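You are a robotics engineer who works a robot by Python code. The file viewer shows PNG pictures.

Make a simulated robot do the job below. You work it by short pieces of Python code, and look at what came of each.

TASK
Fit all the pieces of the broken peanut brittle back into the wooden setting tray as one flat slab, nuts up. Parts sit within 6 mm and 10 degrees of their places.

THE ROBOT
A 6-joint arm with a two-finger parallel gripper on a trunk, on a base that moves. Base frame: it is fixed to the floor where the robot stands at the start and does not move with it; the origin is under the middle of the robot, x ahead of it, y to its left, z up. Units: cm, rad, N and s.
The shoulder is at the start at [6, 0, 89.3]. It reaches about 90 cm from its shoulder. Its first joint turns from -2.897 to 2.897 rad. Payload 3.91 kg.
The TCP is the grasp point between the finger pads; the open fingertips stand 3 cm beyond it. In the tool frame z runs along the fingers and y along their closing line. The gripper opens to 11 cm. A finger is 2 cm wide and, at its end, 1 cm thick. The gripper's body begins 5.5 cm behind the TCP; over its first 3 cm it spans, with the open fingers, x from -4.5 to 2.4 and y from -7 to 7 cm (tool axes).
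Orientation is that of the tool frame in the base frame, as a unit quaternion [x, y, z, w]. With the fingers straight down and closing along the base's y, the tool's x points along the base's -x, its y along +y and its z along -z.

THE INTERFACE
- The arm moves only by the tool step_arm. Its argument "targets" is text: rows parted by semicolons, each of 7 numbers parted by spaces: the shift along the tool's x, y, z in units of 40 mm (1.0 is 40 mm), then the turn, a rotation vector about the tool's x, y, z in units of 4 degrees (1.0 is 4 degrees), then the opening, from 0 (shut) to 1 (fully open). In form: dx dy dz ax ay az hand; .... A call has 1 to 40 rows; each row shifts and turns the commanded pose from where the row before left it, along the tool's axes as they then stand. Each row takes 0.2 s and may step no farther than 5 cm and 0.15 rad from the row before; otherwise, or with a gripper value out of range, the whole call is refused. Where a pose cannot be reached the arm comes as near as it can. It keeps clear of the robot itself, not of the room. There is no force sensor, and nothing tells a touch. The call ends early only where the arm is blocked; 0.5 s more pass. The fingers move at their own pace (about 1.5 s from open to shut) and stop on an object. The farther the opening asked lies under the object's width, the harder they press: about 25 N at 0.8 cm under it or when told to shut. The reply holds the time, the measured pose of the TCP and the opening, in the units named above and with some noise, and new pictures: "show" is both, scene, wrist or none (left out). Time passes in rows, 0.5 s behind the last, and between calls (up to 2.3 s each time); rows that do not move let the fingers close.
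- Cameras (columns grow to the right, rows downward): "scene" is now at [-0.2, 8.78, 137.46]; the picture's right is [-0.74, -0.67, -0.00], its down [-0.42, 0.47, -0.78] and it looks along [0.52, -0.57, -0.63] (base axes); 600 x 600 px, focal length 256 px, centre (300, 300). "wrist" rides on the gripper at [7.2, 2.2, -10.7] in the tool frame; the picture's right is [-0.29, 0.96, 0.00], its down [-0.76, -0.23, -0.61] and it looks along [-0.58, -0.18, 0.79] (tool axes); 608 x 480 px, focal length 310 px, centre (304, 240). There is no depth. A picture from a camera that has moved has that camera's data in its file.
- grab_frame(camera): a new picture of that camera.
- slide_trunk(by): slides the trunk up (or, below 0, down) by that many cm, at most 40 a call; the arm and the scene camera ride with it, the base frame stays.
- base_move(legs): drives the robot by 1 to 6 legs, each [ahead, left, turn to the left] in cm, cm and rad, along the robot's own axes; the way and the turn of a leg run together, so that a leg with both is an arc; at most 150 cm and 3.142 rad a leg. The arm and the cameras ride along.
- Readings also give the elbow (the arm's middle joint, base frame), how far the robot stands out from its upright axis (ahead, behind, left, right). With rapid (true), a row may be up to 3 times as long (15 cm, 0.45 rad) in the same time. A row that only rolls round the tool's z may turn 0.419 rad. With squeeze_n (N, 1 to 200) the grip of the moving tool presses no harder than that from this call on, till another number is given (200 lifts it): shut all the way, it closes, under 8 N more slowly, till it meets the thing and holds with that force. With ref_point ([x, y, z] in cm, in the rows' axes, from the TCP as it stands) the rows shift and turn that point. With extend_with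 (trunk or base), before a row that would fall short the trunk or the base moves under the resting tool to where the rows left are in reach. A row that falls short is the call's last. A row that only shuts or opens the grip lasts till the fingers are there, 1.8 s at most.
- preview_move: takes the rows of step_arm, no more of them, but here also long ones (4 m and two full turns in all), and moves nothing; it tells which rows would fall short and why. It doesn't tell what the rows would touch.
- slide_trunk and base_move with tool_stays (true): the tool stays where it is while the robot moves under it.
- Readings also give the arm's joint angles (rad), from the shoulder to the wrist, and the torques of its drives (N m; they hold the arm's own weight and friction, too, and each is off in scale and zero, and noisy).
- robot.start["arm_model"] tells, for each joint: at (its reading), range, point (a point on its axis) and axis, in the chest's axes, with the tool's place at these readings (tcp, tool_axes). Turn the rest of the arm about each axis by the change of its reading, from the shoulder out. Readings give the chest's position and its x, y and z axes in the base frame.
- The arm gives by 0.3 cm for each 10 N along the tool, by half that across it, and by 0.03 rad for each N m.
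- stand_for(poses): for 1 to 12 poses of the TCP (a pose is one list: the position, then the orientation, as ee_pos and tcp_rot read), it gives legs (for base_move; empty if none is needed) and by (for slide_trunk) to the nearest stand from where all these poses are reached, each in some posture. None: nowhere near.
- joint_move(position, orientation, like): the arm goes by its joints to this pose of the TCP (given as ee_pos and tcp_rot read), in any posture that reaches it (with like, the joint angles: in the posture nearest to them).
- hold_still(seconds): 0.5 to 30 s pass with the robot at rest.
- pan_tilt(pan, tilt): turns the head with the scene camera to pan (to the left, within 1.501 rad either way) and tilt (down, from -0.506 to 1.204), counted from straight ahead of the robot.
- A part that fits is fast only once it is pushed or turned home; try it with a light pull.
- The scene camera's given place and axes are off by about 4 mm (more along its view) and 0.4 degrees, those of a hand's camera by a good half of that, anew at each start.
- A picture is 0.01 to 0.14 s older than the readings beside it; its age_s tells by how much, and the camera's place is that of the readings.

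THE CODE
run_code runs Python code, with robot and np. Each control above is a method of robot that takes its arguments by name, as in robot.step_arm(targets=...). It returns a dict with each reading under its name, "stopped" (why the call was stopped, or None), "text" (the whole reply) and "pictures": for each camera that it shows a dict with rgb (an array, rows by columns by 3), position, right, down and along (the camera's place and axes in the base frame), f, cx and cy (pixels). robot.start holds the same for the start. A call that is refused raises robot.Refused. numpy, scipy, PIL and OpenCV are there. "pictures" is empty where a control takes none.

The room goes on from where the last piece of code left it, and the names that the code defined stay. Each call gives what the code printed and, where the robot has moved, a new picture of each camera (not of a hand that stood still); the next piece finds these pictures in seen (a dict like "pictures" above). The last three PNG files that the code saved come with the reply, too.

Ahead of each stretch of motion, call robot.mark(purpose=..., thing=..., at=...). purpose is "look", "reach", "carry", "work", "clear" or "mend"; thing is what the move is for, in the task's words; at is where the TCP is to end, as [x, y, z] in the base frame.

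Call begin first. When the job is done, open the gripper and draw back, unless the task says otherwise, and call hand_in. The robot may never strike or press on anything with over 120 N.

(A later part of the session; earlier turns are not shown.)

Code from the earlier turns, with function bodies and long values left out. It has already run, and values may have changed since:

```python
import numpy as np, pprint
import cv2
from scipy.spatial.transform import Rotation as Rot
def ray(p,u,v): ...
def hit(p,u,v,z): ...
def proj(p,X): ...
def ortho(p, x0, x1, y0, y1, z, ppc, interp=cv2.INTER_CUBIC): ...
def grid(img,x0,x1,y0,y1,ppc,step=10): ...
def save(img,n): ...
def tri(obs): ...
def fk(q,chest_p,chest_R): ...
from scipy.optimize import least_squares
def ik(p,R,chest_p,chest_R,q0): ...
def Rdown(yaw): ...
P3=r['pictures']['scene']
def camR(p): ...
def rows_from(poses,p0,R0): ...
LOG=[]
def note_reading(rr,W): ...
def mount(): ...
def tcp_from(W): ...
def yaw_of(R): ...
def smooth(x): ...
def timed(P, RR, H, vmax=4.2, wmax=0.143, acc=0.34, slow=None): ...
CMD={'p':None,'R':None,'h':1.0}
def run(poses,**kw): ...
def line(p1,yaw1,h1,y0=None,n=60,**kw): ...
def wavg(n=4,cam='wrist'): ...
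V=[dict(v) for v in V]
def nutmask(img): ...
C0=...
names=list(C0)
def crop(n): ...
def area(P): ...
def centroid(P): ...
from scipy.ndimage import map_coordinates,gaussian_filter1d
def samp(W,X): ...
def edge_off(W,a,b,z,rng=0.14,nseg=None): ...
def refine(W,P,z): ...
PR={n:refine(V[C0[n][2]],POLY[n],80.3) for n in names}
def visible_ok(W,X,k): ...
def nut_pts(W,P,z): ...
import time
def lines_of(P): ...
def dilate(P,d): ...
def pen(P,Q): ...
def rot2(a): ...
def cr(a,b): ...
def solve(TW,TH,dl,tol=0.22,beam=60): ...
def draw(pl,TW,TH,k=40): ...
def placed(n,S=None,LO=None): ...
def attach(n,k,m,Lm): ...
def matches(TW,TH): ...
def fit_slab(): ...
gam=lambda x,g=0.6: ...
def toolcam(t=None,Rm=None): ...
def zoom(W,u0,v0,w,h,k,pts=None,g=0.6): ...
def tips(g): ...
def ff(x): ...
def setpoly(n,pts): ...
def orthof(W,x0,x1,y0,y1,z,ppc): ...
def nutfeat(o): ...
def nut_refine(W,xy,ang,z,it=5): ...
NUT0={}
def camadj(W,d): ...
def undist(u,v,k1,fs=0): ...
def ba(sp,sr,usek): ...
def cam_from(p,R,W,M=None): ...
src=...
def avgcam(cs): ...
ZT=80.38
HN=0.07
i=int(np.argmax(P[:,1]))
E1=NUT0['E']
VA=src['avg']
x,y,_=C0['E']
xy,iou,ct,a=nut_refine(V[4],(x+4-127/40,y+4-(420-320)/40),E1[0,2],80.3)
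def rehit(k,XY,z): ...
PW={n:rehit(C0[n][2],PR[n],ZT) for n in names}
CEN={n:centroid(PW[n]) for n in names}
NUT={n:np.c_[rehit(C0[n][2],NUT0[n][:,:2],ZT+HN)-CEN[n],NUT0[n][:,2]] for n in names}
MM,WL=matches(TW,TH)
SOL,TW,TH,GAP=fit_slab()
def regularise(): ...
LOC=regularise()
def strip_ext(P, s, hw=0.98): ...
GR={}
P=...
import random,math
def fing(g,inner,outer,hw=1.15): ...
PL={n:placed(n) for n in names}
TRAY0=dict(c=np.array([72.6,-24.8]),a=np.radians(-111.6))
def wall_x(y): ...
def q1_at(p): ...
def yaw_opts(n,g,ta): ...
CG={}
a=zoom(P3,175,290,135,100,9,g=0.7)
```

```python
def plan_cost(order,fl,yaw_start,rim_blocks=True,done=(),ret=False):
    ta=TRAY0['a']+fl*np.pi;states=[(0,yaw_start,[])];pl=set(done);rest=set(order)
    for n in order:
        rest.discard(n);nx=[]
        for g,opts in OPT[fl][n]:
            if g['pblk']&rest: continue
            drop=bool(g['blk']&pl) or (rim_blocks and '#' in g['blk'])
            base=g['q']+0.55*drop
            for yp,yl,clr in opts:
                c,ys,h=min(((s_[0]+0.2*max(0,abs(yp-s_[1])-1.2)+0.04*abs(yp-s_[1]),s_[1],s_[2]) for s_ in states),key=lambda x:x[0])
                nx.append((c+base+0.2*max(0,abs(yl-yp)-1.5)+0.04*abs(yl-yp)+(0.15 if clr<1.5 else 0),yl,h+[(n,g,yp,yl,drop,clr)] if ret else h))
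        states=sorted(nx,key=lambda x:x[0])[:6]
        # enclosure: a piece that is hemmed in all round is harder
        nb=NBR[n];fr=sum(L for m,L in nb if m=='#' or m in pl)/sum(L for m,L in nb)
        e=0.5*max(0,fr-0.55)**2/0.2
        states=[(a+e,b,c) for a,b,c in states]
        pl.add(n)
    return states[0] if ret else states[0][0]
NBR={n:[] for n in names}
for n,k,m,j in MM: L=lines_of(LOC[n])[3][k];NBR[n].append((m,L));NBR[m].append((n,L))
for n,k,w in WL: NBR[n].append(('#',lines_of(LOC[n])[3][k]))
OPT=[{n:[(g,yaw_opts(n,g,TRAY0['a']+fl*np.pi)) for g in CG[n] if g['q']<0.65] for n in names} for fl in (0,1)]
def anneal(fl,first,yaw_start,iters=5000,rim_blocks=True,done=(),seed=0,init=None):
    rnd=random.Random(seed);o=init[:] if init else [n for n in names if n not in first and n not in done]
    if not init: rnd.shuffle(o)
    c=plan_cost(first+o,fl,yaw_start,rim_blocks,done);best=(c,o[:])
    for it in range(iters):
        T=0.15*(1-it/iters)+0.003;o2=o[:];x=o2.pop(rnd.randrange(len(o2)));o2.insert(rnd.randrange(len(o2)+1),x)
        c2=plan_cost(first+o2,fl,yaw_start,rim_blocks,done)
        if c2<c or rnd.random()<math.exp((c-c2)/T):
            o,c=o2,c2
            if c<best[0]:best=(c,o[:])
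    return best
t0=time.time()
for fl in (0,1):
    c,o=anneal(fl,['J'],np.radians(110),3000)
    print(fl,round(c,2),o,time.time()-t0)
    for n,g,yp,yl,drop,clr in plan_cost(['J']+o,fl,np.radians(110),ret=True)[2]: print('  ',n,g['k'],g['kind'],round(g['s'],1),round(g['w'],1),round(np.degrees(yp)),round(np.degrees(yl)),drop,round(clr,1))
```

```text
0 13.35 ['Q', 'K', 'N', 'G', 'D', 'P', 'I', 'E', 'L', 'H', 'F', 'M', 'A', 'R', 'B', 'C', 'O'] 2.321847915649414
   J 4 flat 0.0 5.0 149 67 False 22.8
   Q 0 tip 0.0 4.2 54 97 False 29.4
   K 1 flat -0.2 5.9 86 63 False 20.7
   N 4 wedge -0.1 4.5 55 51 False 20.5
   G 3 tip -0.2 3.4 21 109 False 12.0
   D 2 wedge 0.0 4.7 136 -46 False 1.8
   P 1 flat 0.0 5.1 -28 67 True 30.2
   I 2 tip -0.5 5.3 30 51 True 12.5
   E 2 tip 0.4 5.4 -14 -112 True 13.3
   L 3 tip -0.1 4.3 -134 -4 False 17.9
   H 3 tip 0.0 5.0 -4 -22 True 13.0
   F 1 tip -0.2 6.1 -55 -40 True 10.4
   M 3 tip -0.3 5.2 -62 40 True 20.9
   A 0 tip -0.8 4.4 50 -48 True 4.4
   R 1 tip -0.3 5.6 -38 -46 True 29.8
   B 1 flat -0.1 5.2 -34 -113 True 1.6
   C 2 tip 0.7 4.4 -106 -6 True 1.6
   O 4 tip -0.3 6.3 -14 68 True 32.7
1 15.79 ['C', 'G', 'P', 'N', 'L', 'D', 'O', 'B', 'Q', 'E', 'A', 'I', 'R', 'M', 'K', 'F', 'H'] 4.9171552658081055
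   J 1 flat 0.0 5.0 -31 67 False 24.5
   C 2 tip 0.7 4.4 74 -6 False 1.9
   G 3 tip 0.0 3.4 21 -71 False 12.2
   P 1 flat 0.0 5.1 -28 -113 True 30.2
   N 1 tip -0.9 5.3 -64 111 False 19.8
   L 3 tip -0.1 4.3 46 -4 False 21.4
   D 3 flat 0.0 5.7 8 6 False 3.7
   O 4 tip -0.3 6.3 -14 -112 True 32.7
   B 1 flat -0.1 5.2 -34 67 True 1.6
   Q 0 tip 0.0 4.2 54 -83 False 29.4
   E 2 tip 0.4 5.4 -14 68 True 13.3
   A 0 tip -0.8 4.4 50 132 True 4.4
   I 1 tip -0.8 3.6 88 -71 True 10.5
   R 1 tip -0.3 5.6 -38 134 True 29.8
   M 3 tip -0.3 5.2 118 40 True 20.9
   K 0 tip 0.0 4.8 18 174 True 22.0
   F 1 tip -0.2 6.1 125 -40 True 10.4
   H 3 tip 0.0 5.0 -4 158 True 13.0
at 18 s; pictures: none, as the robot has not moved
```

```python
M_NOM=mount()
DM=np.array([-0.218,0.031,0.07,0,0,0.])
def mountc(dm=None):
    dm=DM if dm is None else dm
    return M_NOM[0]+dm[:3],Rot.from_rotvec(dm[3:]).as_matrix()@M_NOM[1]
def fused(rr):
    p1,R1=tcp_from(rr['pictures']['wrist']);p2,R2=np.array(rr['ee_pos']),Rot.from_quat(rr['tcp_rot']).as_matrix()
    return (p1+p2)/2,Rot.from_matrix(np.array([R1,R2])).mean().as_matrix()
def setcam(W,dm=None):
    t,Rm=mountc(dm);Rc=W['R']@Rm;W.update(position=W['p']+W['R']@t,right=Rc[:,0],down=Rc[:,1],along=Rc[:,2]);return W
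def hand_mask(gap):
    T_=toolcam(*mountc());m=np.zeros((480,608),np.uint8)
    for sg in (1,-1):
        for z0,z1,th,hw in ((3.05,1.0,1.15,1.08),(1.2,-5.5,2.0,1.15)):
            X=np.array([(x,sg*(gap/2+y),z) for x in (-hw,hw) for y in (-0.03,th) for z in (z0,z1)])
            cv2.fillConvexPoly(m,cv2.convexHull(np.round(proj(T_,X)).astype(np.int32)),1)
    cv2.fillPoly(m,[np.array([(0,480),(0,398),(68,321),(140,298),(530,226),(565,218),(608,260),(608,480)])],1)
    return m
VIEWS=[]
def view(rr,n=3,tag=''):
    W=wavg(n);W['p'],W['R']=fused(rr);W['gap']=rr['finger_gap'];W['mask']=hand_mask(W['gap']);W['tag']=tag;W['cmd']=(CMD['p'].copy(),CMD['R'].copy());W['obs']={}
    setcam(W);VIEWS.append(W);return W
for k in range(5):
    W=dict(V[k]);W['p'],W['R']=fused(LOG[k]);W['gap']=6.07;W['mask']=hand_mask(6.07);W['tag']='survey';W['obs']={};setcam(W);VIEWS.append(W)
def free(W,X):
    uv=proj(W,X)
    if (uv[...,0]<3).any() or (uv[...,0]>605).any() or (uv[...,1]<3).any() or (uv[...,1]>470).any(): return False
    return not W['mask'][uv[...,1].astype(int),uv[...,0].astype(int)].any()
ELL=np.array([(0.6*np.cos(t),0.41*np.sin(t)) for t in np.arange(0,6.28,0.52)])
def rigid(A,B,w=None):
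    ca,cb=A.mean(0),B.mean(0);a=np.arctan2(cr(A-ca,B-cb).sum(),((A-ca)*(B-cb)).sum());return a,cb-rot2(a)@ca
def coarse(W,n,a,t,z,rng=0.5,da=0.12):
    o=orthof(W,t[0]-5,t[0]+5,t[1]-5,t[1]+5,z+HN,20);Wm=dict(W);Wm['rgb']=W['mask'].astype(np.float32)
    mk=ortho(Wm,t[0]-5,t[0]+5,t[1]-5,t[1]+5,z+HN,20,cv2.INTER_NEAREST)>0.5;mk|=o.sum(-1)<1
    f=(nutfeat(o)*2.5+0.25*o[...,1]).astype(np.float32);w=(~mk).astype(np.float32)
    g=lambda s_:cv2.GaussianBlur(f*w,(0,0),s_)/(cv2.GaussianBlur(w,(0,0),s_)+1e-3)
    dog=np.clip(g(3)-g(10),-25,25)*w;best=(-1e9,)
    dx,dy=np.meshgrid(np.arange(-rng,rng+.01,0.05),np.arange(-rng,rng+.01,0.05))
    for d in np.arange(-da,da+1e-3,0.02):
        N_=np.concatenate([NUT[n][:,:2]+s_*0.25*np.c_[np.cos(NUT[n][:,2]),np.sin(NUT[n][:,2])] for s_ in (-1,0,1)])@rot2(a+d).T
        sc=map_coordinates(dog,[(5-(N_[:,0]+dx[...,None]))*20-.5,(5-(N_[:,1]+dy[...,None]))*20-.5],order=1).sum(-1)
        j=np.unravel_index(sc.argmax(),sc.shape)
        if sc[j]>best[0]: best=(sc[j],a+d,t+[dx[j],dy[j]])
    return best[1],best[2]
def locate(W,n,a,t,z,co=True,rng=0.5,da=0.12,store=None):
    t=np.array(t,float)
    if co: a,t=coarse(W,n,a,t,z,rng,da)
    A=[];B=[];J_=[]
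    for j,q in enumerate(NUT[n]):
        xy=rot2(a)@q[:2]+t
        if not free(W,np.c_[ELL@rot2(a+q[2]).T+xy,np.full(len(ELL),z+HN)]): continue
        xy2,iou,ct,_=nut_refine(W,xy,a+q[2],z+HN)
        if iou>0.72 and np.linalg.norm(xy2-xy)<0.25: A.append(q[:2]);B.append(xy2);J_.append(j)
    if len(A)<2: return dict(n=n,a=a,t=t,k=len(A),rms=9,sc=1,z=z)
    A=np.array(A);B=np.array(B);a2,t2=rigid(A,B);a2=a+(a2-a+np.pi)%(2*np.pi)-np.pi
    res=A@rot2(a2).T+t2-B;sc=np.sqrt(((B-B.mean(0))**2).sum()/((A-A.mean(0))**2).sum())
    uv=proj(W,np.c_[B,np.full(len(B),z+HN)])
    if store: W['obs'][(n,store)]=(J_,uv)
    return dict(n=n,a=a2,t=t2,k=len(A),rms=float(np.sqrt((res**2).sum(1).mean())),sc=sc,z=z,zs=W['position'][2]-(W['position'][2]-z)/sc,J=J_,uv=uv)
sh=-Rdown(np.radians(110))@np.array([0.218,-0.031,-0.07]);ZT=80.38+sh[2]
POSE={n:(0.,CEN[n]+sh[:2]) for n in names}
for k in range(5):
    W=VIEWS[k];out=[]
    for n in names:
        if abs(POSE[n][1][1]-W['p'][1]-4)<14:
            L=locate(W,n,*POSE[n],ZT,co=False,store='pan')
            if L['k']>=3: out.append('%s %d %.2f %s'%(n,L['k'],L['rms'],np.round(L['t']-POSE[n][1],2)))
    print(k,out)
TIP=3.0
def hop(p1,yaw1,h1,up=1.5,down=1.5,zc=None,R1=None,vdown=0.8,vup=1.2,h_at=(0.05,0.5),vmax=4.2):
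    p0=CMD['p'];y0=CMD['yaw'];p1=np.array(p1,float);ez=np.array([0,0,1.])
    a=p0+ez*up;b=p1+ez*down;D=np.linalg.norm((b-a)[:2]);zc=zc or max(a[2],b[2])+min(3.5,D*0.25)
    t=np.linspace(0,1,120)[:,None]
    c1=np.r_[a[:2],max(zc+(zc-a[2])*0.2,a[2])] if up>0 else a+(b-a)*0.3;c2=np.r_[b[:2],max(zc+(zc-b[2])*0.2,b[2])] if down>0 else a+(b-a)*0.7
    B=(1-t)**3*a+3*t*(1-t)**2*c1+3*t*t*(1-t)*c2+t**3*b
    u=np.r_[0,np.cumsum(np.linalg.norm(np.diff(B,axis=0),axis=1))];u/=u[-1]
    P=np.vstack([np.linspace(p0,a,8)[:-1],B,np.linspace(b,p1,8)[1:]]);U=np.r_[np.zeros(7),u,np.ones(7)]
    w=0.8*U+0.2*smooth(U)
    RR=[Rdown(y0+(yaw1-y0)*x) for x in w];H=CMD['h']+(h1-CMD['h'])*smooth((U-h_at[0])/(h_at[1]-h_at[0]))
    S=np.r_[0,np.cumsum(np.linalg.norm(np.diff(P,axis=0),axis=1))]
    slow=np.minimum(np.sqrt(vup**2+2.4*np.maximum(0,S-up)) if up>0 else 9,np.sqrt(vdown**2+2.0*np.maximum(0,S[-1]-S-down)) if down>0 else 9)*np.ones(len(S))
    return timed(P,RR,H,vmax=vmax,slow=slow,acc=0.5)
CMD['yaw']=np.radians(110)
def go(poses,yaw,tag='',**kw):
    rr=run(poses,**kw);CMD['yaw']=yaw;return view(rr,tag=tag)
def grip_of(n,k,s_): return min([g for g in GR[n] if g['k']==k],key=lambda g:abs(g['s']-s_))
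def pick_pose(n,g,yaw_near,depth):
    a,t=POSE[n];y=a+np.arctan2(g['ey'][1],g['ey'][0])-np.pi/2;y+=np.round((yaw_near-y)/np.pi)*np.pi
    return np.r_[t+rot2(a)@g['c'],ZT-depth+TIP],y
g=grip_of('J',4,0.1);pp,yp=pick_pose('J',g,np.radians(149),0.8);print(pp,np.degrees(yp),g['w'])
ps=hop(pp,yp,(g['w']+1.4)/11.02,up=0,down=2.2,zc=88)
for p,R,h in ps: print(np.round(p,2),round(np.degrees(yaw_of(R))),round(h,2))
print(robot.preview_move(targets=rows_from(ps,CMD['p'],CMD['R']))['text'])
```

```text
0 ['C 7 0.01 [ 0.07 -0.01]', 'D 12 0.00 [-0.03 -0.05]', 'H 4 0.03 [ 0.12 -0.08]', 'I 4 0.00 [-0.02 -0.05]', 'L 5 0.04 [ 0.04 -0.09]', 'M 7 0.03 [ 0.04 -0.07]', 'N 11 0.00 [-0.01 -0.05]', 'R 8 0.00 [-0.01 -0.05]']
1 ['B 5 0.01 [-0.09 -0.04]', 'C 7 0.00 [-0.   -0.02]', 'F 6 0.02 [-0.06 -0.03]', 'H 6 0.00 [-0.   -0.03]', 'L 7 0.03 [ 0.02 -0.08]', 'M 8 0.00 [ 0.   -0.03]', 'Q 4 0.00 [ 0.01 -0.03]']
2 ['B 7 0.00 [ 0.03 -0.02]', 'E 5 0.01 [0.01 0.02]', 'F 7 0.05 [0.01 0.03]', 'G 4 0.05 [ 0.05 -0.04]', 'K 9 0.04 [ 0.02 -0.03]', 'L 9 0.00 [ 0.01 -0.04]', 'P 4 0.00 [ 0.01 -0.05]']
3 ['A 6 0.00 [ 0.   -0.03]', 'B 7 0.01 [-0.04 -0.08]', 'E 5 0.01 [-0.03 -0.04]', 'F 8 0.00 [ 0.   -0.04]', 'K 11 0.00 [ 0.   -0.04]', 'O 10 0.00 [ 0.   -0.04]']
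4 ['A 6 0.00 [ 0.02 -0.02]', 'E 6 0.00 [ 0.02 -0.02]', 'J 8 0.00 [ 0.01 -0.03]']
[ 69.70558467 -51.16513465  82.51      ] 148.72729783704176 4.982435622620608
[ 75.49 -48.39  94.32] 114 0.55
[ 73.93 -49.14  92.4 ] 121 0.57
[ 72.48 -49.83  90.65] 129 0.58
[ 71.15 -50.47  88.81] 136 0.58
[ 70.1  -50.98  86.77] 143 0.58
[ 69.73 -51.15  85.2 ] 148 0.58
[ 69.71 -51.17  84.34] 149 0.58
[ 69.71 -51.17  83.61] 149 0.58
[ 69.71 -51.17  82.88] 149 0.58
[ 69.71 -51.17  82.51] 149 0.58
every row is in reach
at 18 s; pictures: scene, wrist
```

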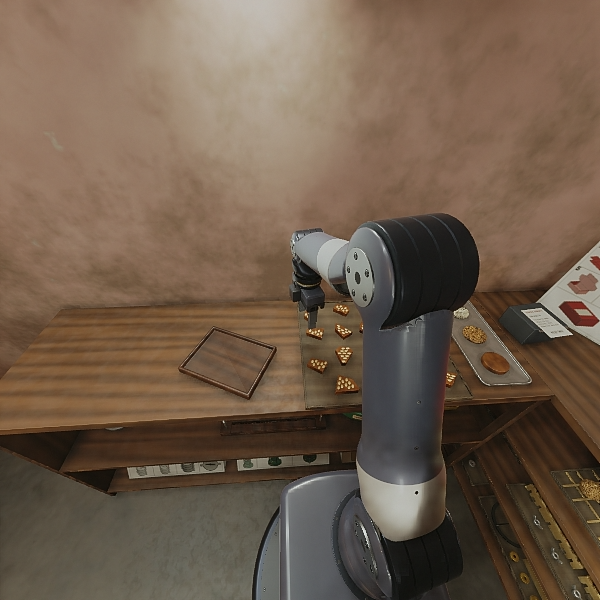

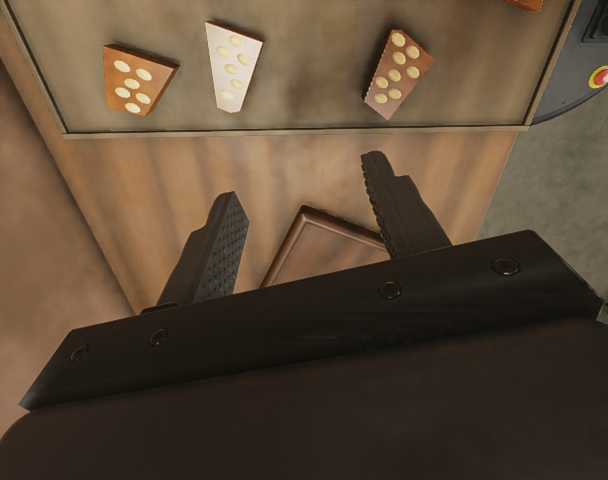

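```python
robot.mark(purpose="reach", thing="brittle piece", at=list(map(float,pp)))
W=go(ps,yp,'at J')
def overlay(W,items,name='a.png',box=(104,0,504,300),k=3,extra=()):
    u0,v0,u1,v1=box;im_=gam(cv2.resize(W['rgb'][v0:v1,u0:u1],None,fx=k,fy=k,interpolation=cv2.INTER_CUBIC),0.8).copy()
    f=lambda X:np.round(((proj(W,X)-[u0,v0])*k-0.5)*16).astype(np.int32)
    for n,a,t,z,*col in items:
        P=LOC[n]@rot2(a).T+t;X=np.c_[P,np.full(len(P),z)]
        if (((X-W['position'])@W['along'])<1).any(): continue
        cv2.polylines(im_,[f(X)],True,col[0] if col else (0,255,255),1,cv2.LINE_AA,4)
    for X in extra: cv2.polylines(im_,[f(X)],False,(0,255,0),1,cv2.LINE_AA,4)
    save(im_,name)
L=locate(W,'J',*POSE['J'],ZT,store='pan');print({k:v for k,v in L.items() if k!='uv'},L['t']-POSE['J'][1])
it=[('J',L['a'],L['t'],ZT)]
for n in 'KOP':
    L2=locate(W,n,*POSE[n],ZT,store='pan');print(n,L2['k'],L2['rms'],L2['t']-POSE[n][1],L2['a'],L2.get('zs'))
    it.append((n,*POSE[n],ZT))
overlay(W,it)
```

```text
rows 10 t 20.7 stopped None gap 6.37 tcp [ 69.89 -50.97  82.59] read [69.95, -51.01, 82.52] err [0.18 0.2  0.08] roterr [-0.0001  0.0033 -0.0035]
{'n': 'J', 'a': np.float64(0.005179547681086305), 't': array([ 69.42441109, -51.31067597]), 'k': 8, 'rms': 0.008572811438022942, 'sc': np.float64(0.9997393276018419), 'z': np.float64(80.31), 'zs': np.float64(80.30667150990877), 'J': [0, 1, 2, 3, 4, 5, 6, 7]} [-0.10907148 -0.05481573]
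K 1 9 [-0.2  0.2] 0.06000000000000005 None
O 10 0.0077415390572132085 [-0.10221371 -0.01934774] 0.0030616406160905996 80.27548080320852
P 0 9 [-0.5 -0.5] -0.12 None
at 21 s; pictures: scene, wrist, a.png
```

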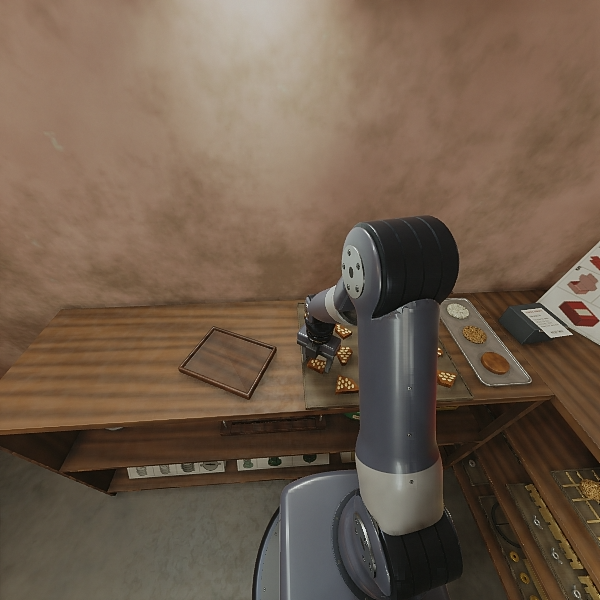

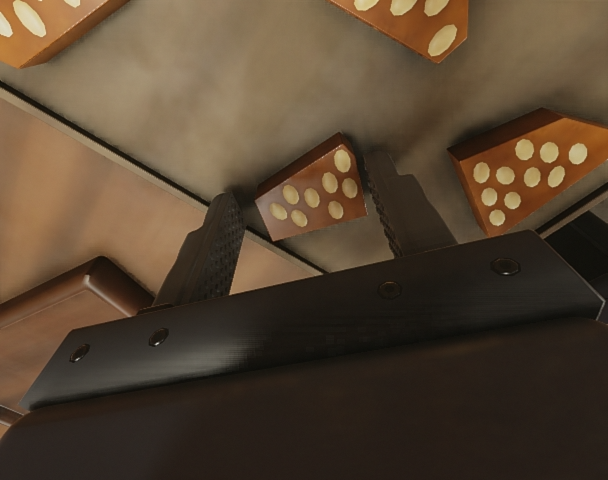

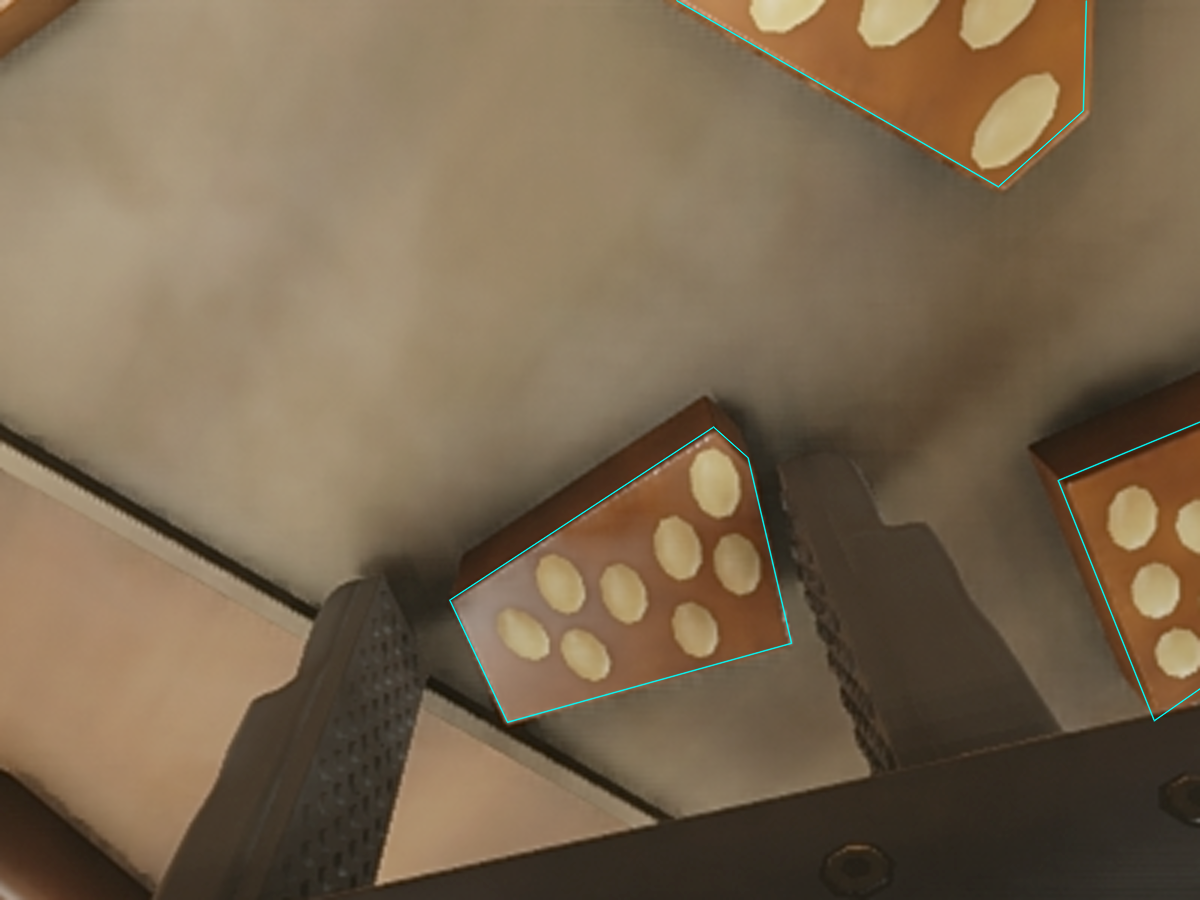

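```python
def in_tool(W,L):
    # piece pose relative to the tool: angle, centre of top face
    return L['a']-yaw_of(W['R']), W['R'].T@(np.r_[L['t'],L['z']]-W['p'])
def grip_err(W,L,g):
    d=L['t']+rot2(L['a'])@g['c']-W['p'][:2]
    da=L['a']+np.arctan2(g['ey'][1],g['ey'][0])-np.pi/2-yaw_of(W['R']);da=(da+np.pi/2)%np.pi-np.pi/2
    return d,da
d,da=grip_err(W,L,g);print(d,da)
p2=CMD['p']+np.r_[d,0]
ps=[(p2,CMD['R'],(g['w']+0.6)/11.02),(p2,CMD['R'],0.0)]
W=go(ps,CMD['yaw'],'J shut',squeeze_n=12)
L=locate(W,'J',L['a'],L['t'],ZT);print({k:v for k,v in L.items() if k!='uv'},grip_err(W,L,g),in_tool(W,L))
L2=locate(W,'O',*POSE['O'],ZT,store='pan');print(L2['t']-POSE['O'][1],L2['zs'])
overlay(W,[('J',L['a'],L['t'],ZT)])
```

```text
[-0.32262774 -0.22951601] 0.008598353597479846
rows 2 t 22.2 stopped None gap 4.96 tcp [ 69.47 -51.19  82.58] read [69.54, -51.15, 82.58] err [0.09 0.2  0.07] roterr [-0.0029 -0.0044 -0.0042]
{'n': 'J', 'a': np.float64(0.006718613552329167), 't': array([ 69.32498946, -51.25744722]), 'k': 7, 'rms': 0.015465658085713737, 'sc': np.float64(1.0081232808071452), 'z': np.float64(80.31), 'zs': np.float64(80.4134361524071), 'J': [0, 1, 2, 3, 4, 5, 6]} (array([-0.00973228,  0.00477661]), np.float64(0.011477224471545977)) (np.float64(-2.5843038103790734), array([-0.11989683,  0.1678724 ,  2.26878528]))
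[-0.19739221  0.03633969] 80.3567833518895
at 22 s; pictures: scene, wrist, a.png
```

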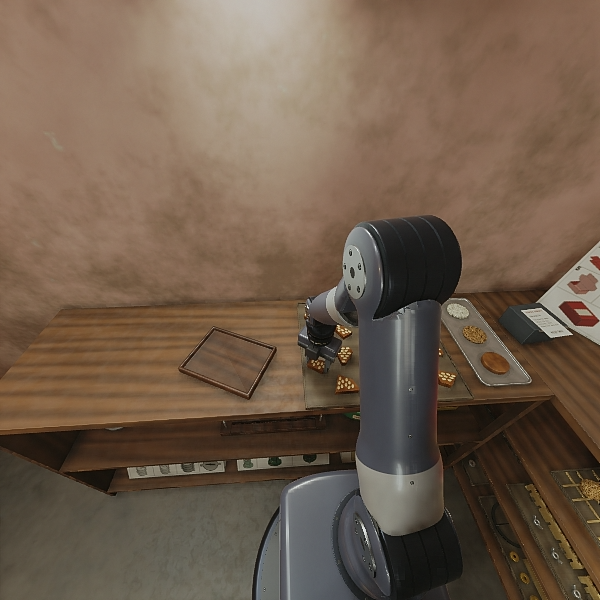

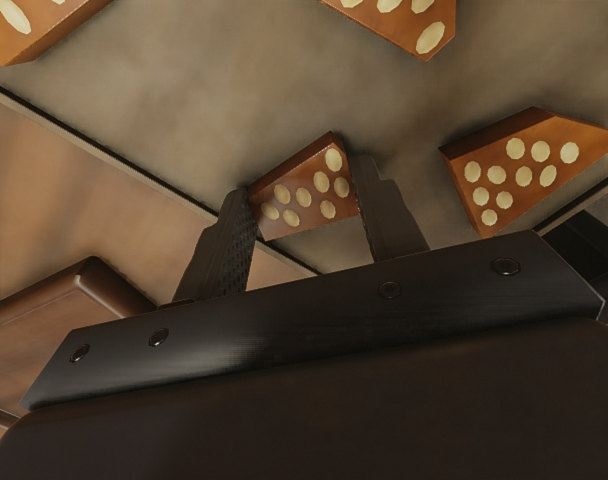

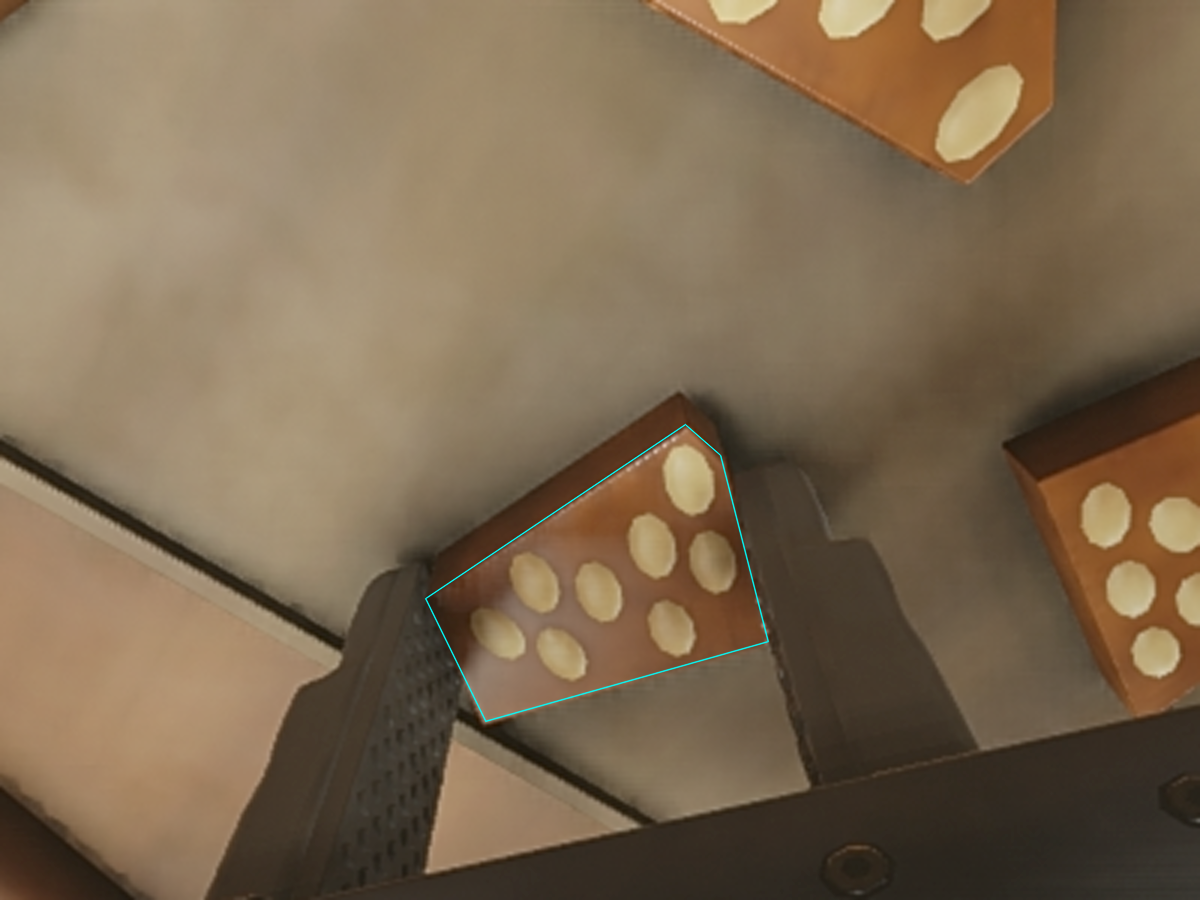

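```python
HOLD=dict(n='J',g=g,rel=in_tool(W,L))
robot.mark(purpose="carry", thing="brittle piece", at=[72.7,-31.0,91])
ps=hop([72.7,-31.0,91],np.radians(67),0.0,up=1.5,down=0,zc=89)
W=go(ps,np.radians(67),'over tray')
def held(W,co=False):
    da,pt=HOLD['rel'];X=W['p']+W['R']@pt
    return locate(W,HOLD['n'],yaw_of(W['R'])+da,X[:2],X[2],co=co)
L=held(W);print({k:v for k,v in L.items() if k!='uv'},in_tool(W,L))
save(gam(cv2.resize(W['rgb'][:300],None,fx=2.6,fy=2.6,interpolation=cv2.INTER_CUBIC),0.8),'a.png')
```

```text
rows 13 t 25.3 stopped None gap 4.96 tcp [ 73.15 -30.99  90.97] read [73.12, -30.88, 90.89] err [ 0.45  0.01 -0.03] roterr [ 0.0003 -0.0021  0.0014]
{'n': 'J', 'a': np.float64(-1.4197605436081038), 't': array([ 73.02673465, -30.76757364]), 'k': 8, 'rms': 0.022193433623439045, 'sc': np.float64(1.007344803550943), 'z': np.float64(88.66190381285467), 'zs': np.float64(88.75521410190348), 'J': [0, 1, 2, 3, 4, 5, 6, 7]} (np.float64(-2.589840338795819), array([-0.11355331,  0.16991894,  2.26878161]))
at 25 s; pictures: scene, wrist, a.png
```

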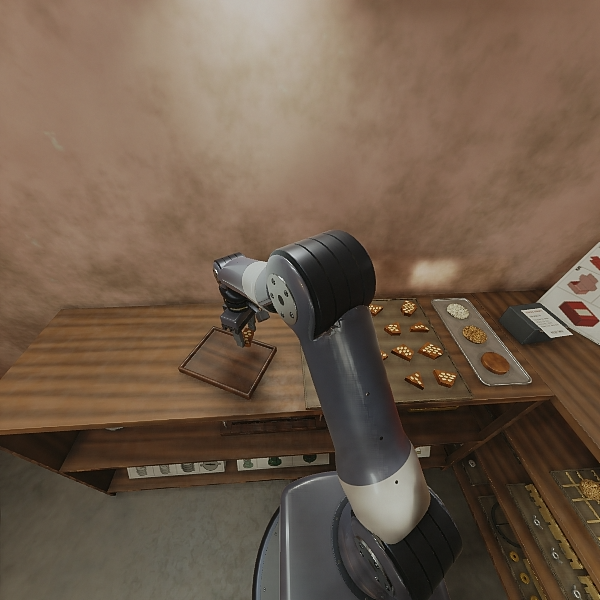

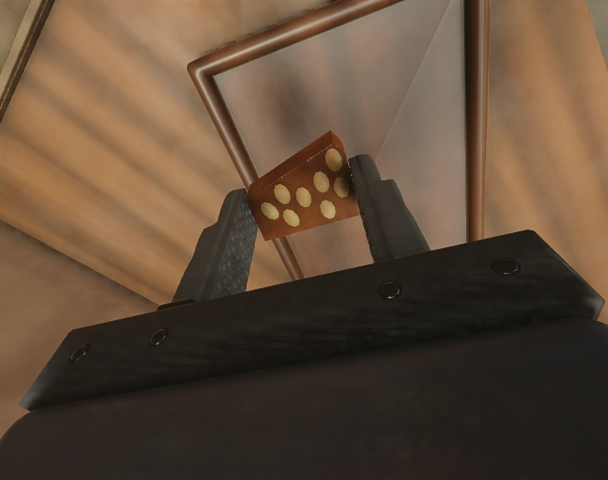

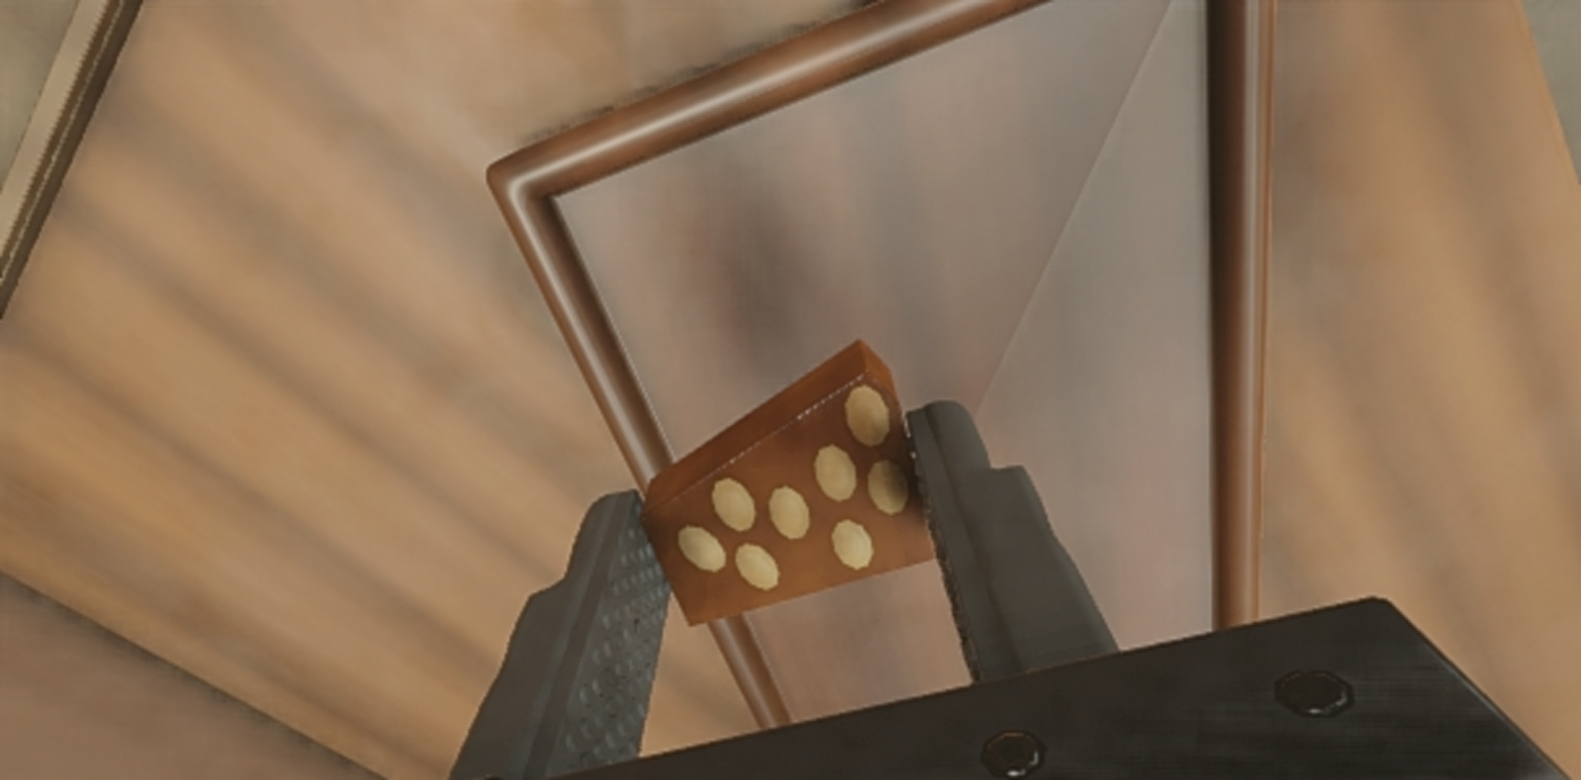

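```python
TR=dict(c=np.array([72.6,-24.8]),a=np.radians(-111.6))
def tray_ortho(W,z,ppc=40,hx=13.5,hy=10.5,T=None):
    T=T or TR
    xs=(np.arange(int(2*hx*ppc))+.5)/ppc-hx;ys=hy-(np.arange(int(2*hy*ppc))+.5)/ppc
    XY=np.stack(np.meshgrid(xs,ys),-1)@rot2(T['a']).T+T['c'];X=np.concatenate([XY,np.full(XY.shape[:2]+(1,),z)],-1)
    uv=proj(W,X).astype(np.float32);uv[(X-W['position'])@W['along']<1]=-100
    return cv2.remap(W['rgb'],uv[...,0]-.5,uv[...,1]-.5,cv2.INTER_CUBIC)
def tgrid(im_,ppc=40,hx=13.5,hy=10.5):
    im_=im_.copy()
    for x in range(-13,14):
        c=int((x+hx)*ppc);cv2.line(im_,(c,0),(c,8),(0,255,255),1);cv2.putText(im_,str(x),(c-8,22),0,0.4,(0,255,255),1)
    for y in range(-10,11):
        c=int((hy-y)*ppc);cv2.line(im_,(0,c),(8,c),(0,255,255),1);cv2.putText(im_,str(y),(10,c+4),0,0.4,(0,255,255),1)
    return im_
save(tgrid(gam(tray_ortho(VIEWS[-1],79.0),0.8)),'a.png')
save(np.hstack([tgrid(gam(tray_ortho(VIEWS[k],79.0),0.8))[:,540:] for k in (4,5)]),'b.png')
for k in (4,5,7): print((VIEWS[k]['position'][:2]-TR['c'])@rot2(TR['a']),VIEWS[k]['position'][2])
```

```text
[26.79191921 14.95704328] 105.98785314102794
[28.77289905 13.63913637] 93.07553432299045
[12.41200413  0.28927962] 101.45947343322602
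at 25 s; pictures: a.png, b.png
```

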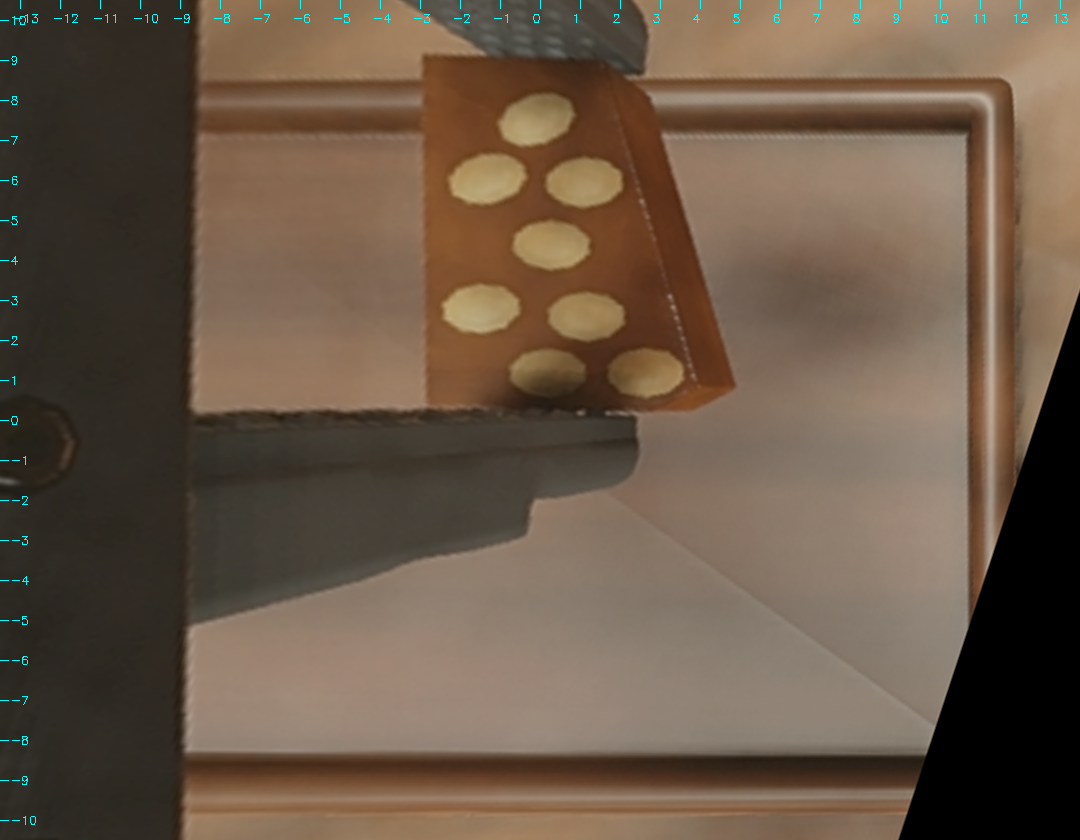

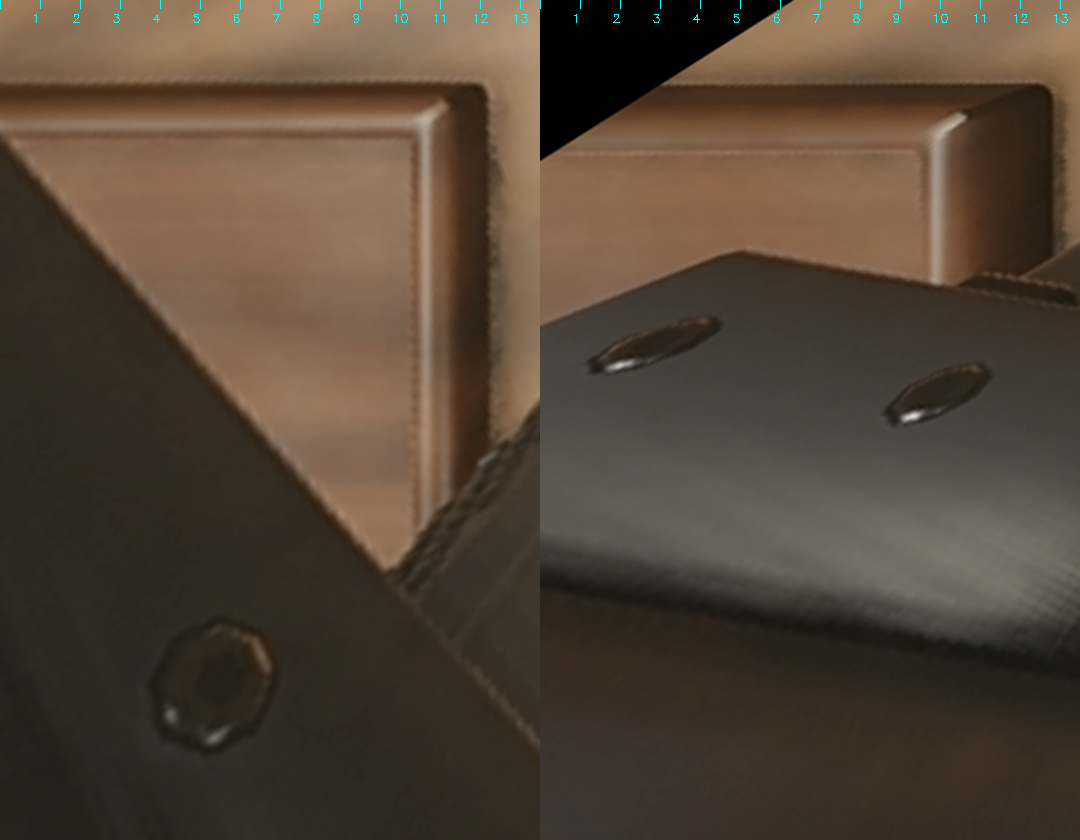

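```python
TR['c']=TR['c']+rot2(TR['a'])@np.array([-0.115,-0.61])
def slot(n):
    return TR['a']+SOL[n][0], TR['c']+rot2(TR['a'])@((SOL[n][1]-[TW/2,TH/2])*TR.get('sc',1))
def tcp_for(a,t,ztop,yaw_near,rel=None):
    da,pt=rel or HOLD['rel'];y=a-da;y+=2*np.pi*np.round((yaw_near-y)/(2*np.pi))
    return np.r_[t,ztop]-Rdown(y)@pt,y
HOLD['rel']=in_tool(W,L)
a,t=slot('J');p,y=tcp_for(a,t,82.3,np.radians(67));print(p,np.degrees(y))
p=p-np.array([0.3,0.05,0])
robot.mark(purpose="carry", thing="brittle piece", at=[float(p[0]),float(p[1]),82.6])
ps=hop(p,y,0.0,up=0,down=0.8,zc=87)
W=go(ps,y,'J hover')
L=held(W);print({k:v for k,v in L.items() if k!='uv'},in_tool(W,L))
save(tgrid(gam(tray_ortho(W,78.8),0.8)),'a.png')
print((W['position'][:2]-TR['c'])@rot2(TR['a']),W['position'][2])
```

```text
[ 75.34690968 -16.09492732  84.56878161] 66.53254131265015
rows 8 t 27.4 stopped None gap 4.96 tcp [ 75.31 -16.13  84.4 ] read [75.24, -15.93, 84.41] err [ 0.27  0.01 -0.16] roterr [-0.0018 -0.001   0.0021]
{'n': 'J', 'a': np.float64(-1.4207654079707401), 't': array([ 75.16082918, -15.87053856]), 'k': 7, 'rms': 0.020360234942122232, 'sc': np.float64(1.0107340699532177), 'z': np.float64(82.13831205317868), 'zs': np.float64(82.27429115714341), 'J': [0, 2, 3, 4, 5, 6, 7]} (np.float64(-2.5826627926481067), array([-0.10295649,  0.17225244,  2.26878618]))
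[-2.14675937 -2.64303886] 94.94228238110252
at 27 s; pictures: scene, wrist, a.png
```

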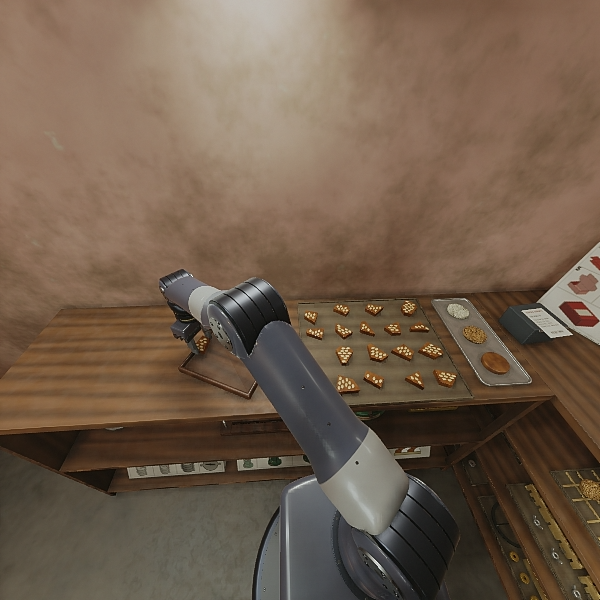

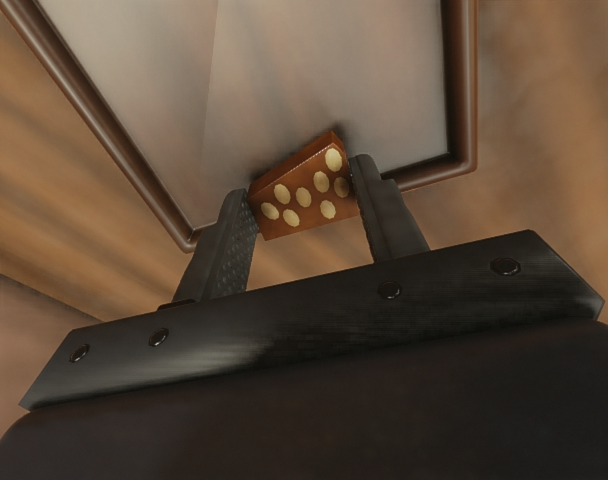

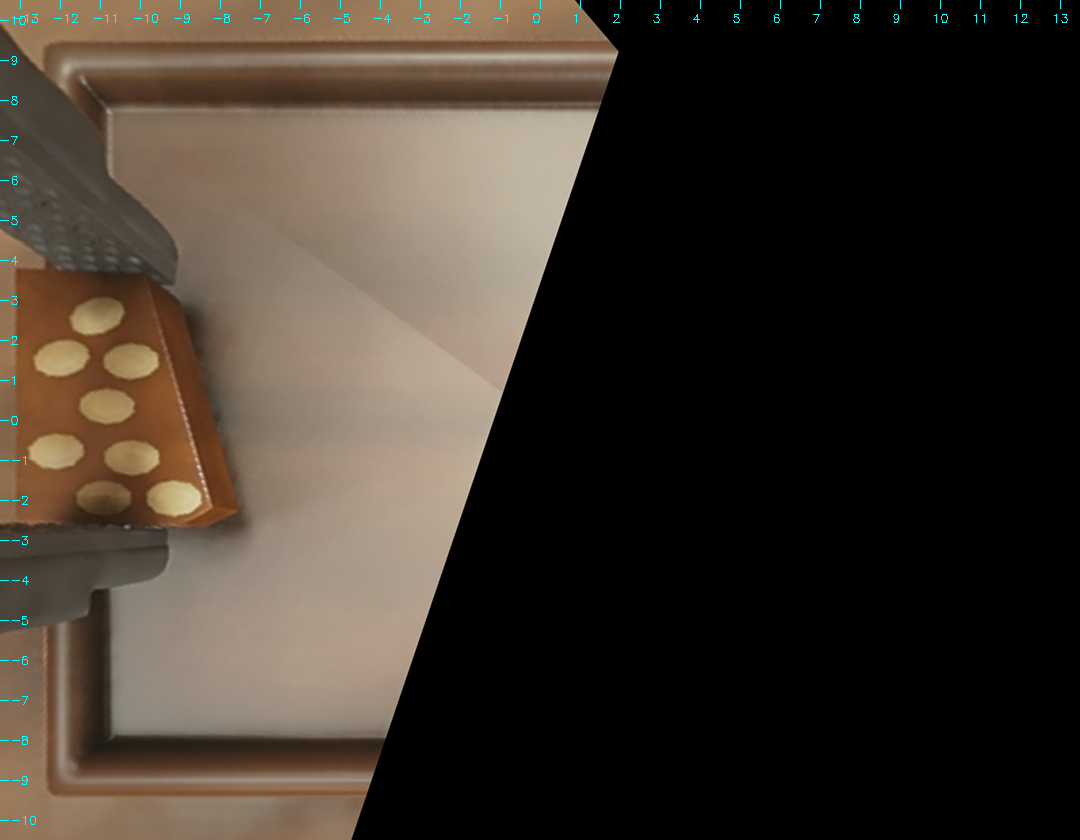

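```python
TR.update(hx=10.85,hy=7.89,th=1.0,zf=78.8,zr=80.1,r=0.45,zc=78.15)
WALLS=[((0,-1),'hy','hx'),((1,0),'hx','hy'),((0,1),'hy','hx'),((-1,0),'hx','hy')]
def wall_line(T,W,w,inner):
    # offset along the wall's outward normal and height of the visible edge
    nn=rot2(T['a'])@np.array(WALLS[w][0],float);d=T[WALLS[w][1]];cx=(W['position'][:2]-T['c'])@nn;cz=W['position'][2];r_=T['r']
    if inner:
        if cx<d: return nn,d,T['zf'],'j'
        ux,uz=cx-(d+r_),cz-(T['zr']-r_);L=np.hypot(ux,uz);return nn,d+r_-r_*uz/L,T['zr']-r_+r_*ux/L,'si'
    do=d+T['th']
    if cx>do: return nn,do,T['zc'],'b'
    ux,uz=cx-(do-r_),cz-(T['zr']-r_);L=np.hypot(ux,uz);return nn,do-r_+r_*uz/L,T['zr']-r_-r_*ux/L,'so'
def body_mask(W,items):
    m=W['mask'].copy()
    for n,a,t,z in items:
        P=dilate(LOC[n],0.08)@rot2(a).T+t;X=np.vstack([np.c_[P,np.full(len(P),z+0.1)],np.c_[P,np.full(len(P),z-1.55)]])
        if ((X-W['position'])@W['along']).min()<2: continue
        cv2.fillConvexPoly(m,cv2.convexHull(np.round(np.clip(proj(W,X),-2000,2000)).astype(np.int32)),1)
    return m
def wall_obs(W,items=(),rng=0.25,T=None):
    T=T or TR;Wm=dict(W);Wm['mask']=body_mask(W,items);out=[];d_=np.arange(-0.45,0.4501,0.01)
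    for w in range(4):
        for inner in (1,0):
            nn,d,z,kind=wall_line(T,W,w,inner);tt=np.array([-nn[1],nn[0]]);h=T[WALLS[w][2]]
            for s_ in np.arange(-h+0.9,h-0.8,0.9):
                c=T['c']+nn*d+tt*s_
                X=np.array([np.r_[c+nn*a+tt*b,z] for a in (-.3,.3) for b in (-.45,.45)])
                if ((X-W['position'])@W['along']).min()<2 or not free(Wm,X): continue
                XY=c+np.linspace(-.4,.4,14)[:,None,None]*tt+d_[None,:,None]*nn
                pr=samp(W,np.concatenate([XY,np.full(XY.shape[:2]+(1,),z)],-1)).mean(0)
                gr=gaussian_filter1d(pr.mean(1),2.5,order=1)*(-1 if inner else 1);gr[np.abs(d_)>rng]=-9;j=gr.argmax()
                if gr[j]>0.35 and abs(d_[j])<rng-0.015: out.append((w,inner,kind,proj(W,np.r_[c+nn*d_[j],z]),gr[j]))
    W['walls']=out;return out
def wall_res(T,W,obs):
    r_=[];cache={}
    for w,inner,kind,uv,_ in obs:
        if (w,inner) not in cache: cache[w,inner]=wall_line(T,W,w,inner)
        nn,d,z,_k=cache[w,inner];r_.append((hit(W,uv[0],uv[1],z)[:2]-T['c'])@nn-d)
    return np.array(r_)
def held_item(W):
    da,pt=HOLD['rel'];X=W['p']+W['R']@pt;return (HOLD['n'],yaw_of(W['R'])+da,X[:2],X[2])
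def pert(W,d,dm=None):
    o=dict(W);o['p']=W['p']+d[:3];o['R']=Rot.from_rotvec(d[3:6]).as_matrix()@W['R'];return setcam(o,dm)
KEYS=['hx','hy','th','zf','zr','r','zc']
def fit_tray(ids):
    def un(x):
        T=dict(TR);T['c']=x[:2];T['a']=x[2];T.update(zip(KEYS,x[3:10]));return T
    def f(x):
        T=un(x);d=x[10:].reshape(-1,6)
        return np.r_[np.concatenate([wall_res(T,pert(VIEWS[k],d[i]),VIEWS[k]['walls'])/0.05 for i,k in enumerate(ids)]),(d[:,:3]/0.05).ravel(),(d[:,3:]/0.0015).ravel(),(T['r']-0.4)/0.15]
    x0=np.r_[TR['c'],TR['a'],[TR[k] for k in KEYS],np.zeros(6*len(ids))]
    s_=least_squares(f,x0,loss='soft_l1');T=un(s_.x);sd=np.sqrt(np.diag(np.linalg.inv(s_.jac.T@s_.jac)))
    print({k:np.round(v,3) for k,v in T.items()},np.degrees(T['a']),'sd',np.round(sd[:10],3));print(np.round(s_.x[10:].reshape(-1,6),3))
    for i,k in enumerate(ids):
        o=VIEWS[k]['walls'];r_=wall_res(T,pert(VIEWS[k],s_.x[10+6*i:16+6*i]),o)
        print(k,[(key,sum((q[0],q[2])==key for q in o),round(float(np.median([v for q,v in zip(o,r_) if (q[0],q[2])==key])),3)) for key in sorted({(q[0],q[2]) for q in o})])
    return T
for it in range(2):
    for k in (4,5,7,8): wall_obs(VIEWS[k],[held_item(VIEWS[k])] if k>6 else [])
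    TR=fit_tray([4,5,7,8])
```

```text
{'c': array([ 71.984, -24.536]), 'a': np.float64(-1.947), 'hx': np.float64(10.754), 'hy': np.float64(7.793), 'th': np.float64(1.1), 'zf': np.float64(78.91), 'zr': np.float64(80.036), 'r': np.float64(0.457), 'zc': np.float64(78.291)} -111.58309439887131 sd [0.045 0.054 0.002 0.047 0.035 0.024 0.083 0.124 0.154 0.088]
[[-0.043  0.015  0.013  0.     0.    -0.   ]
 [ 0.049 -0.011 -0.003 -0.    -0.    -0.001]
 [-0.048  0.009 -0.001  0.001  0.     0.001]
 [ 0.043 -0.013 -0.009 -0.    -0.     0.   ]]
4 [((1, 'b'), 7, 0.014), ((1, 'si'), 7, -0.016), ((2, 'b'), 10, -0.021), ((2, 'si'), 7, 0.039)]
5 [((1, 'b'), 1, 0.188), ((1, 'si'), 1, -0.104), ((2, 'b'), 8, -0.026), ((2, 'si'), 7, 0.027)]
7 [((0, 'j'), 19, 0.001), ((0, 'so'), 17, 0.006), ((1, 'b'), 6, 0.005), ((1, 'si'), 11, -0.002), ((2, 'j'), 10, -0.009), ((2, 'so'), 10, 0.021)]
8 [((0, 'j'), 7, -0.052), ((0, 'so'), 6, 0.032), ((2, 'j'), 12, 0.023), ((2, 'so'), 12, -0.015), ((3, 'j'), 1, -0.0)]
{'c': array([ 71.982, -24.548]), 'a': np.float64(-1.947), 'hx': np.float64(10.74), 'hy': np.float64(7.765), 'th': np.float64(1.145), 'zf': np.float64(78.969), 'zr': np.float64(80.092), 'r': np.float64(0.573), 'zc': np.float64(78.361)} -111.57164700561064 sd [0.046 0.052 0.002 0.044 0.037 0.036 0.089 0.173 0.247 0.095]
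[[-0.046  0.011  0.011  0.     0.    -0.   ]
 [ 0.045 -0.01   0.    -0.    -0.    -0.001]
 [-0.045  0.013 -0.007  0.001  0.     0.001]
 [ 0.047 -0.014 -0.003 -0.    -0.     0.   ]]
4 [((1, 'b'), 7, 0.021), ((1, 'si'), 7, -0.02), ((2, 'b'), 10, -0.025), ((2, 'si'), 7, 0.055)]
5 [((1, 'b'), 1, 0.22), ((1, 'si'), 1, -0.107), ((2, 'b'), 8, -0.03), ((2, 'si'), 8, 0.027)]
7 [((0, 'j'), 18, -0.005), ((0, 'so'), 18, 0.004), ((1, 'b'), 6, 0.112), ((1, 'si'), 11, -0.015), ((2, 'j'), 10, -0.004), ((2, 'so'), 10, 0.017)]
8 [((0, 'j'), 6, -0.049), ((0, 'so'), 6, 0.03), ((2, 'j'), 11, 0.012), ((2, 'so'), 12, -0.009), ((3, 'j'), 1, 0.004), ((3, 'so'), 1, -0.004)]
at 27 s; pictures: none, as the robot has not moved
```

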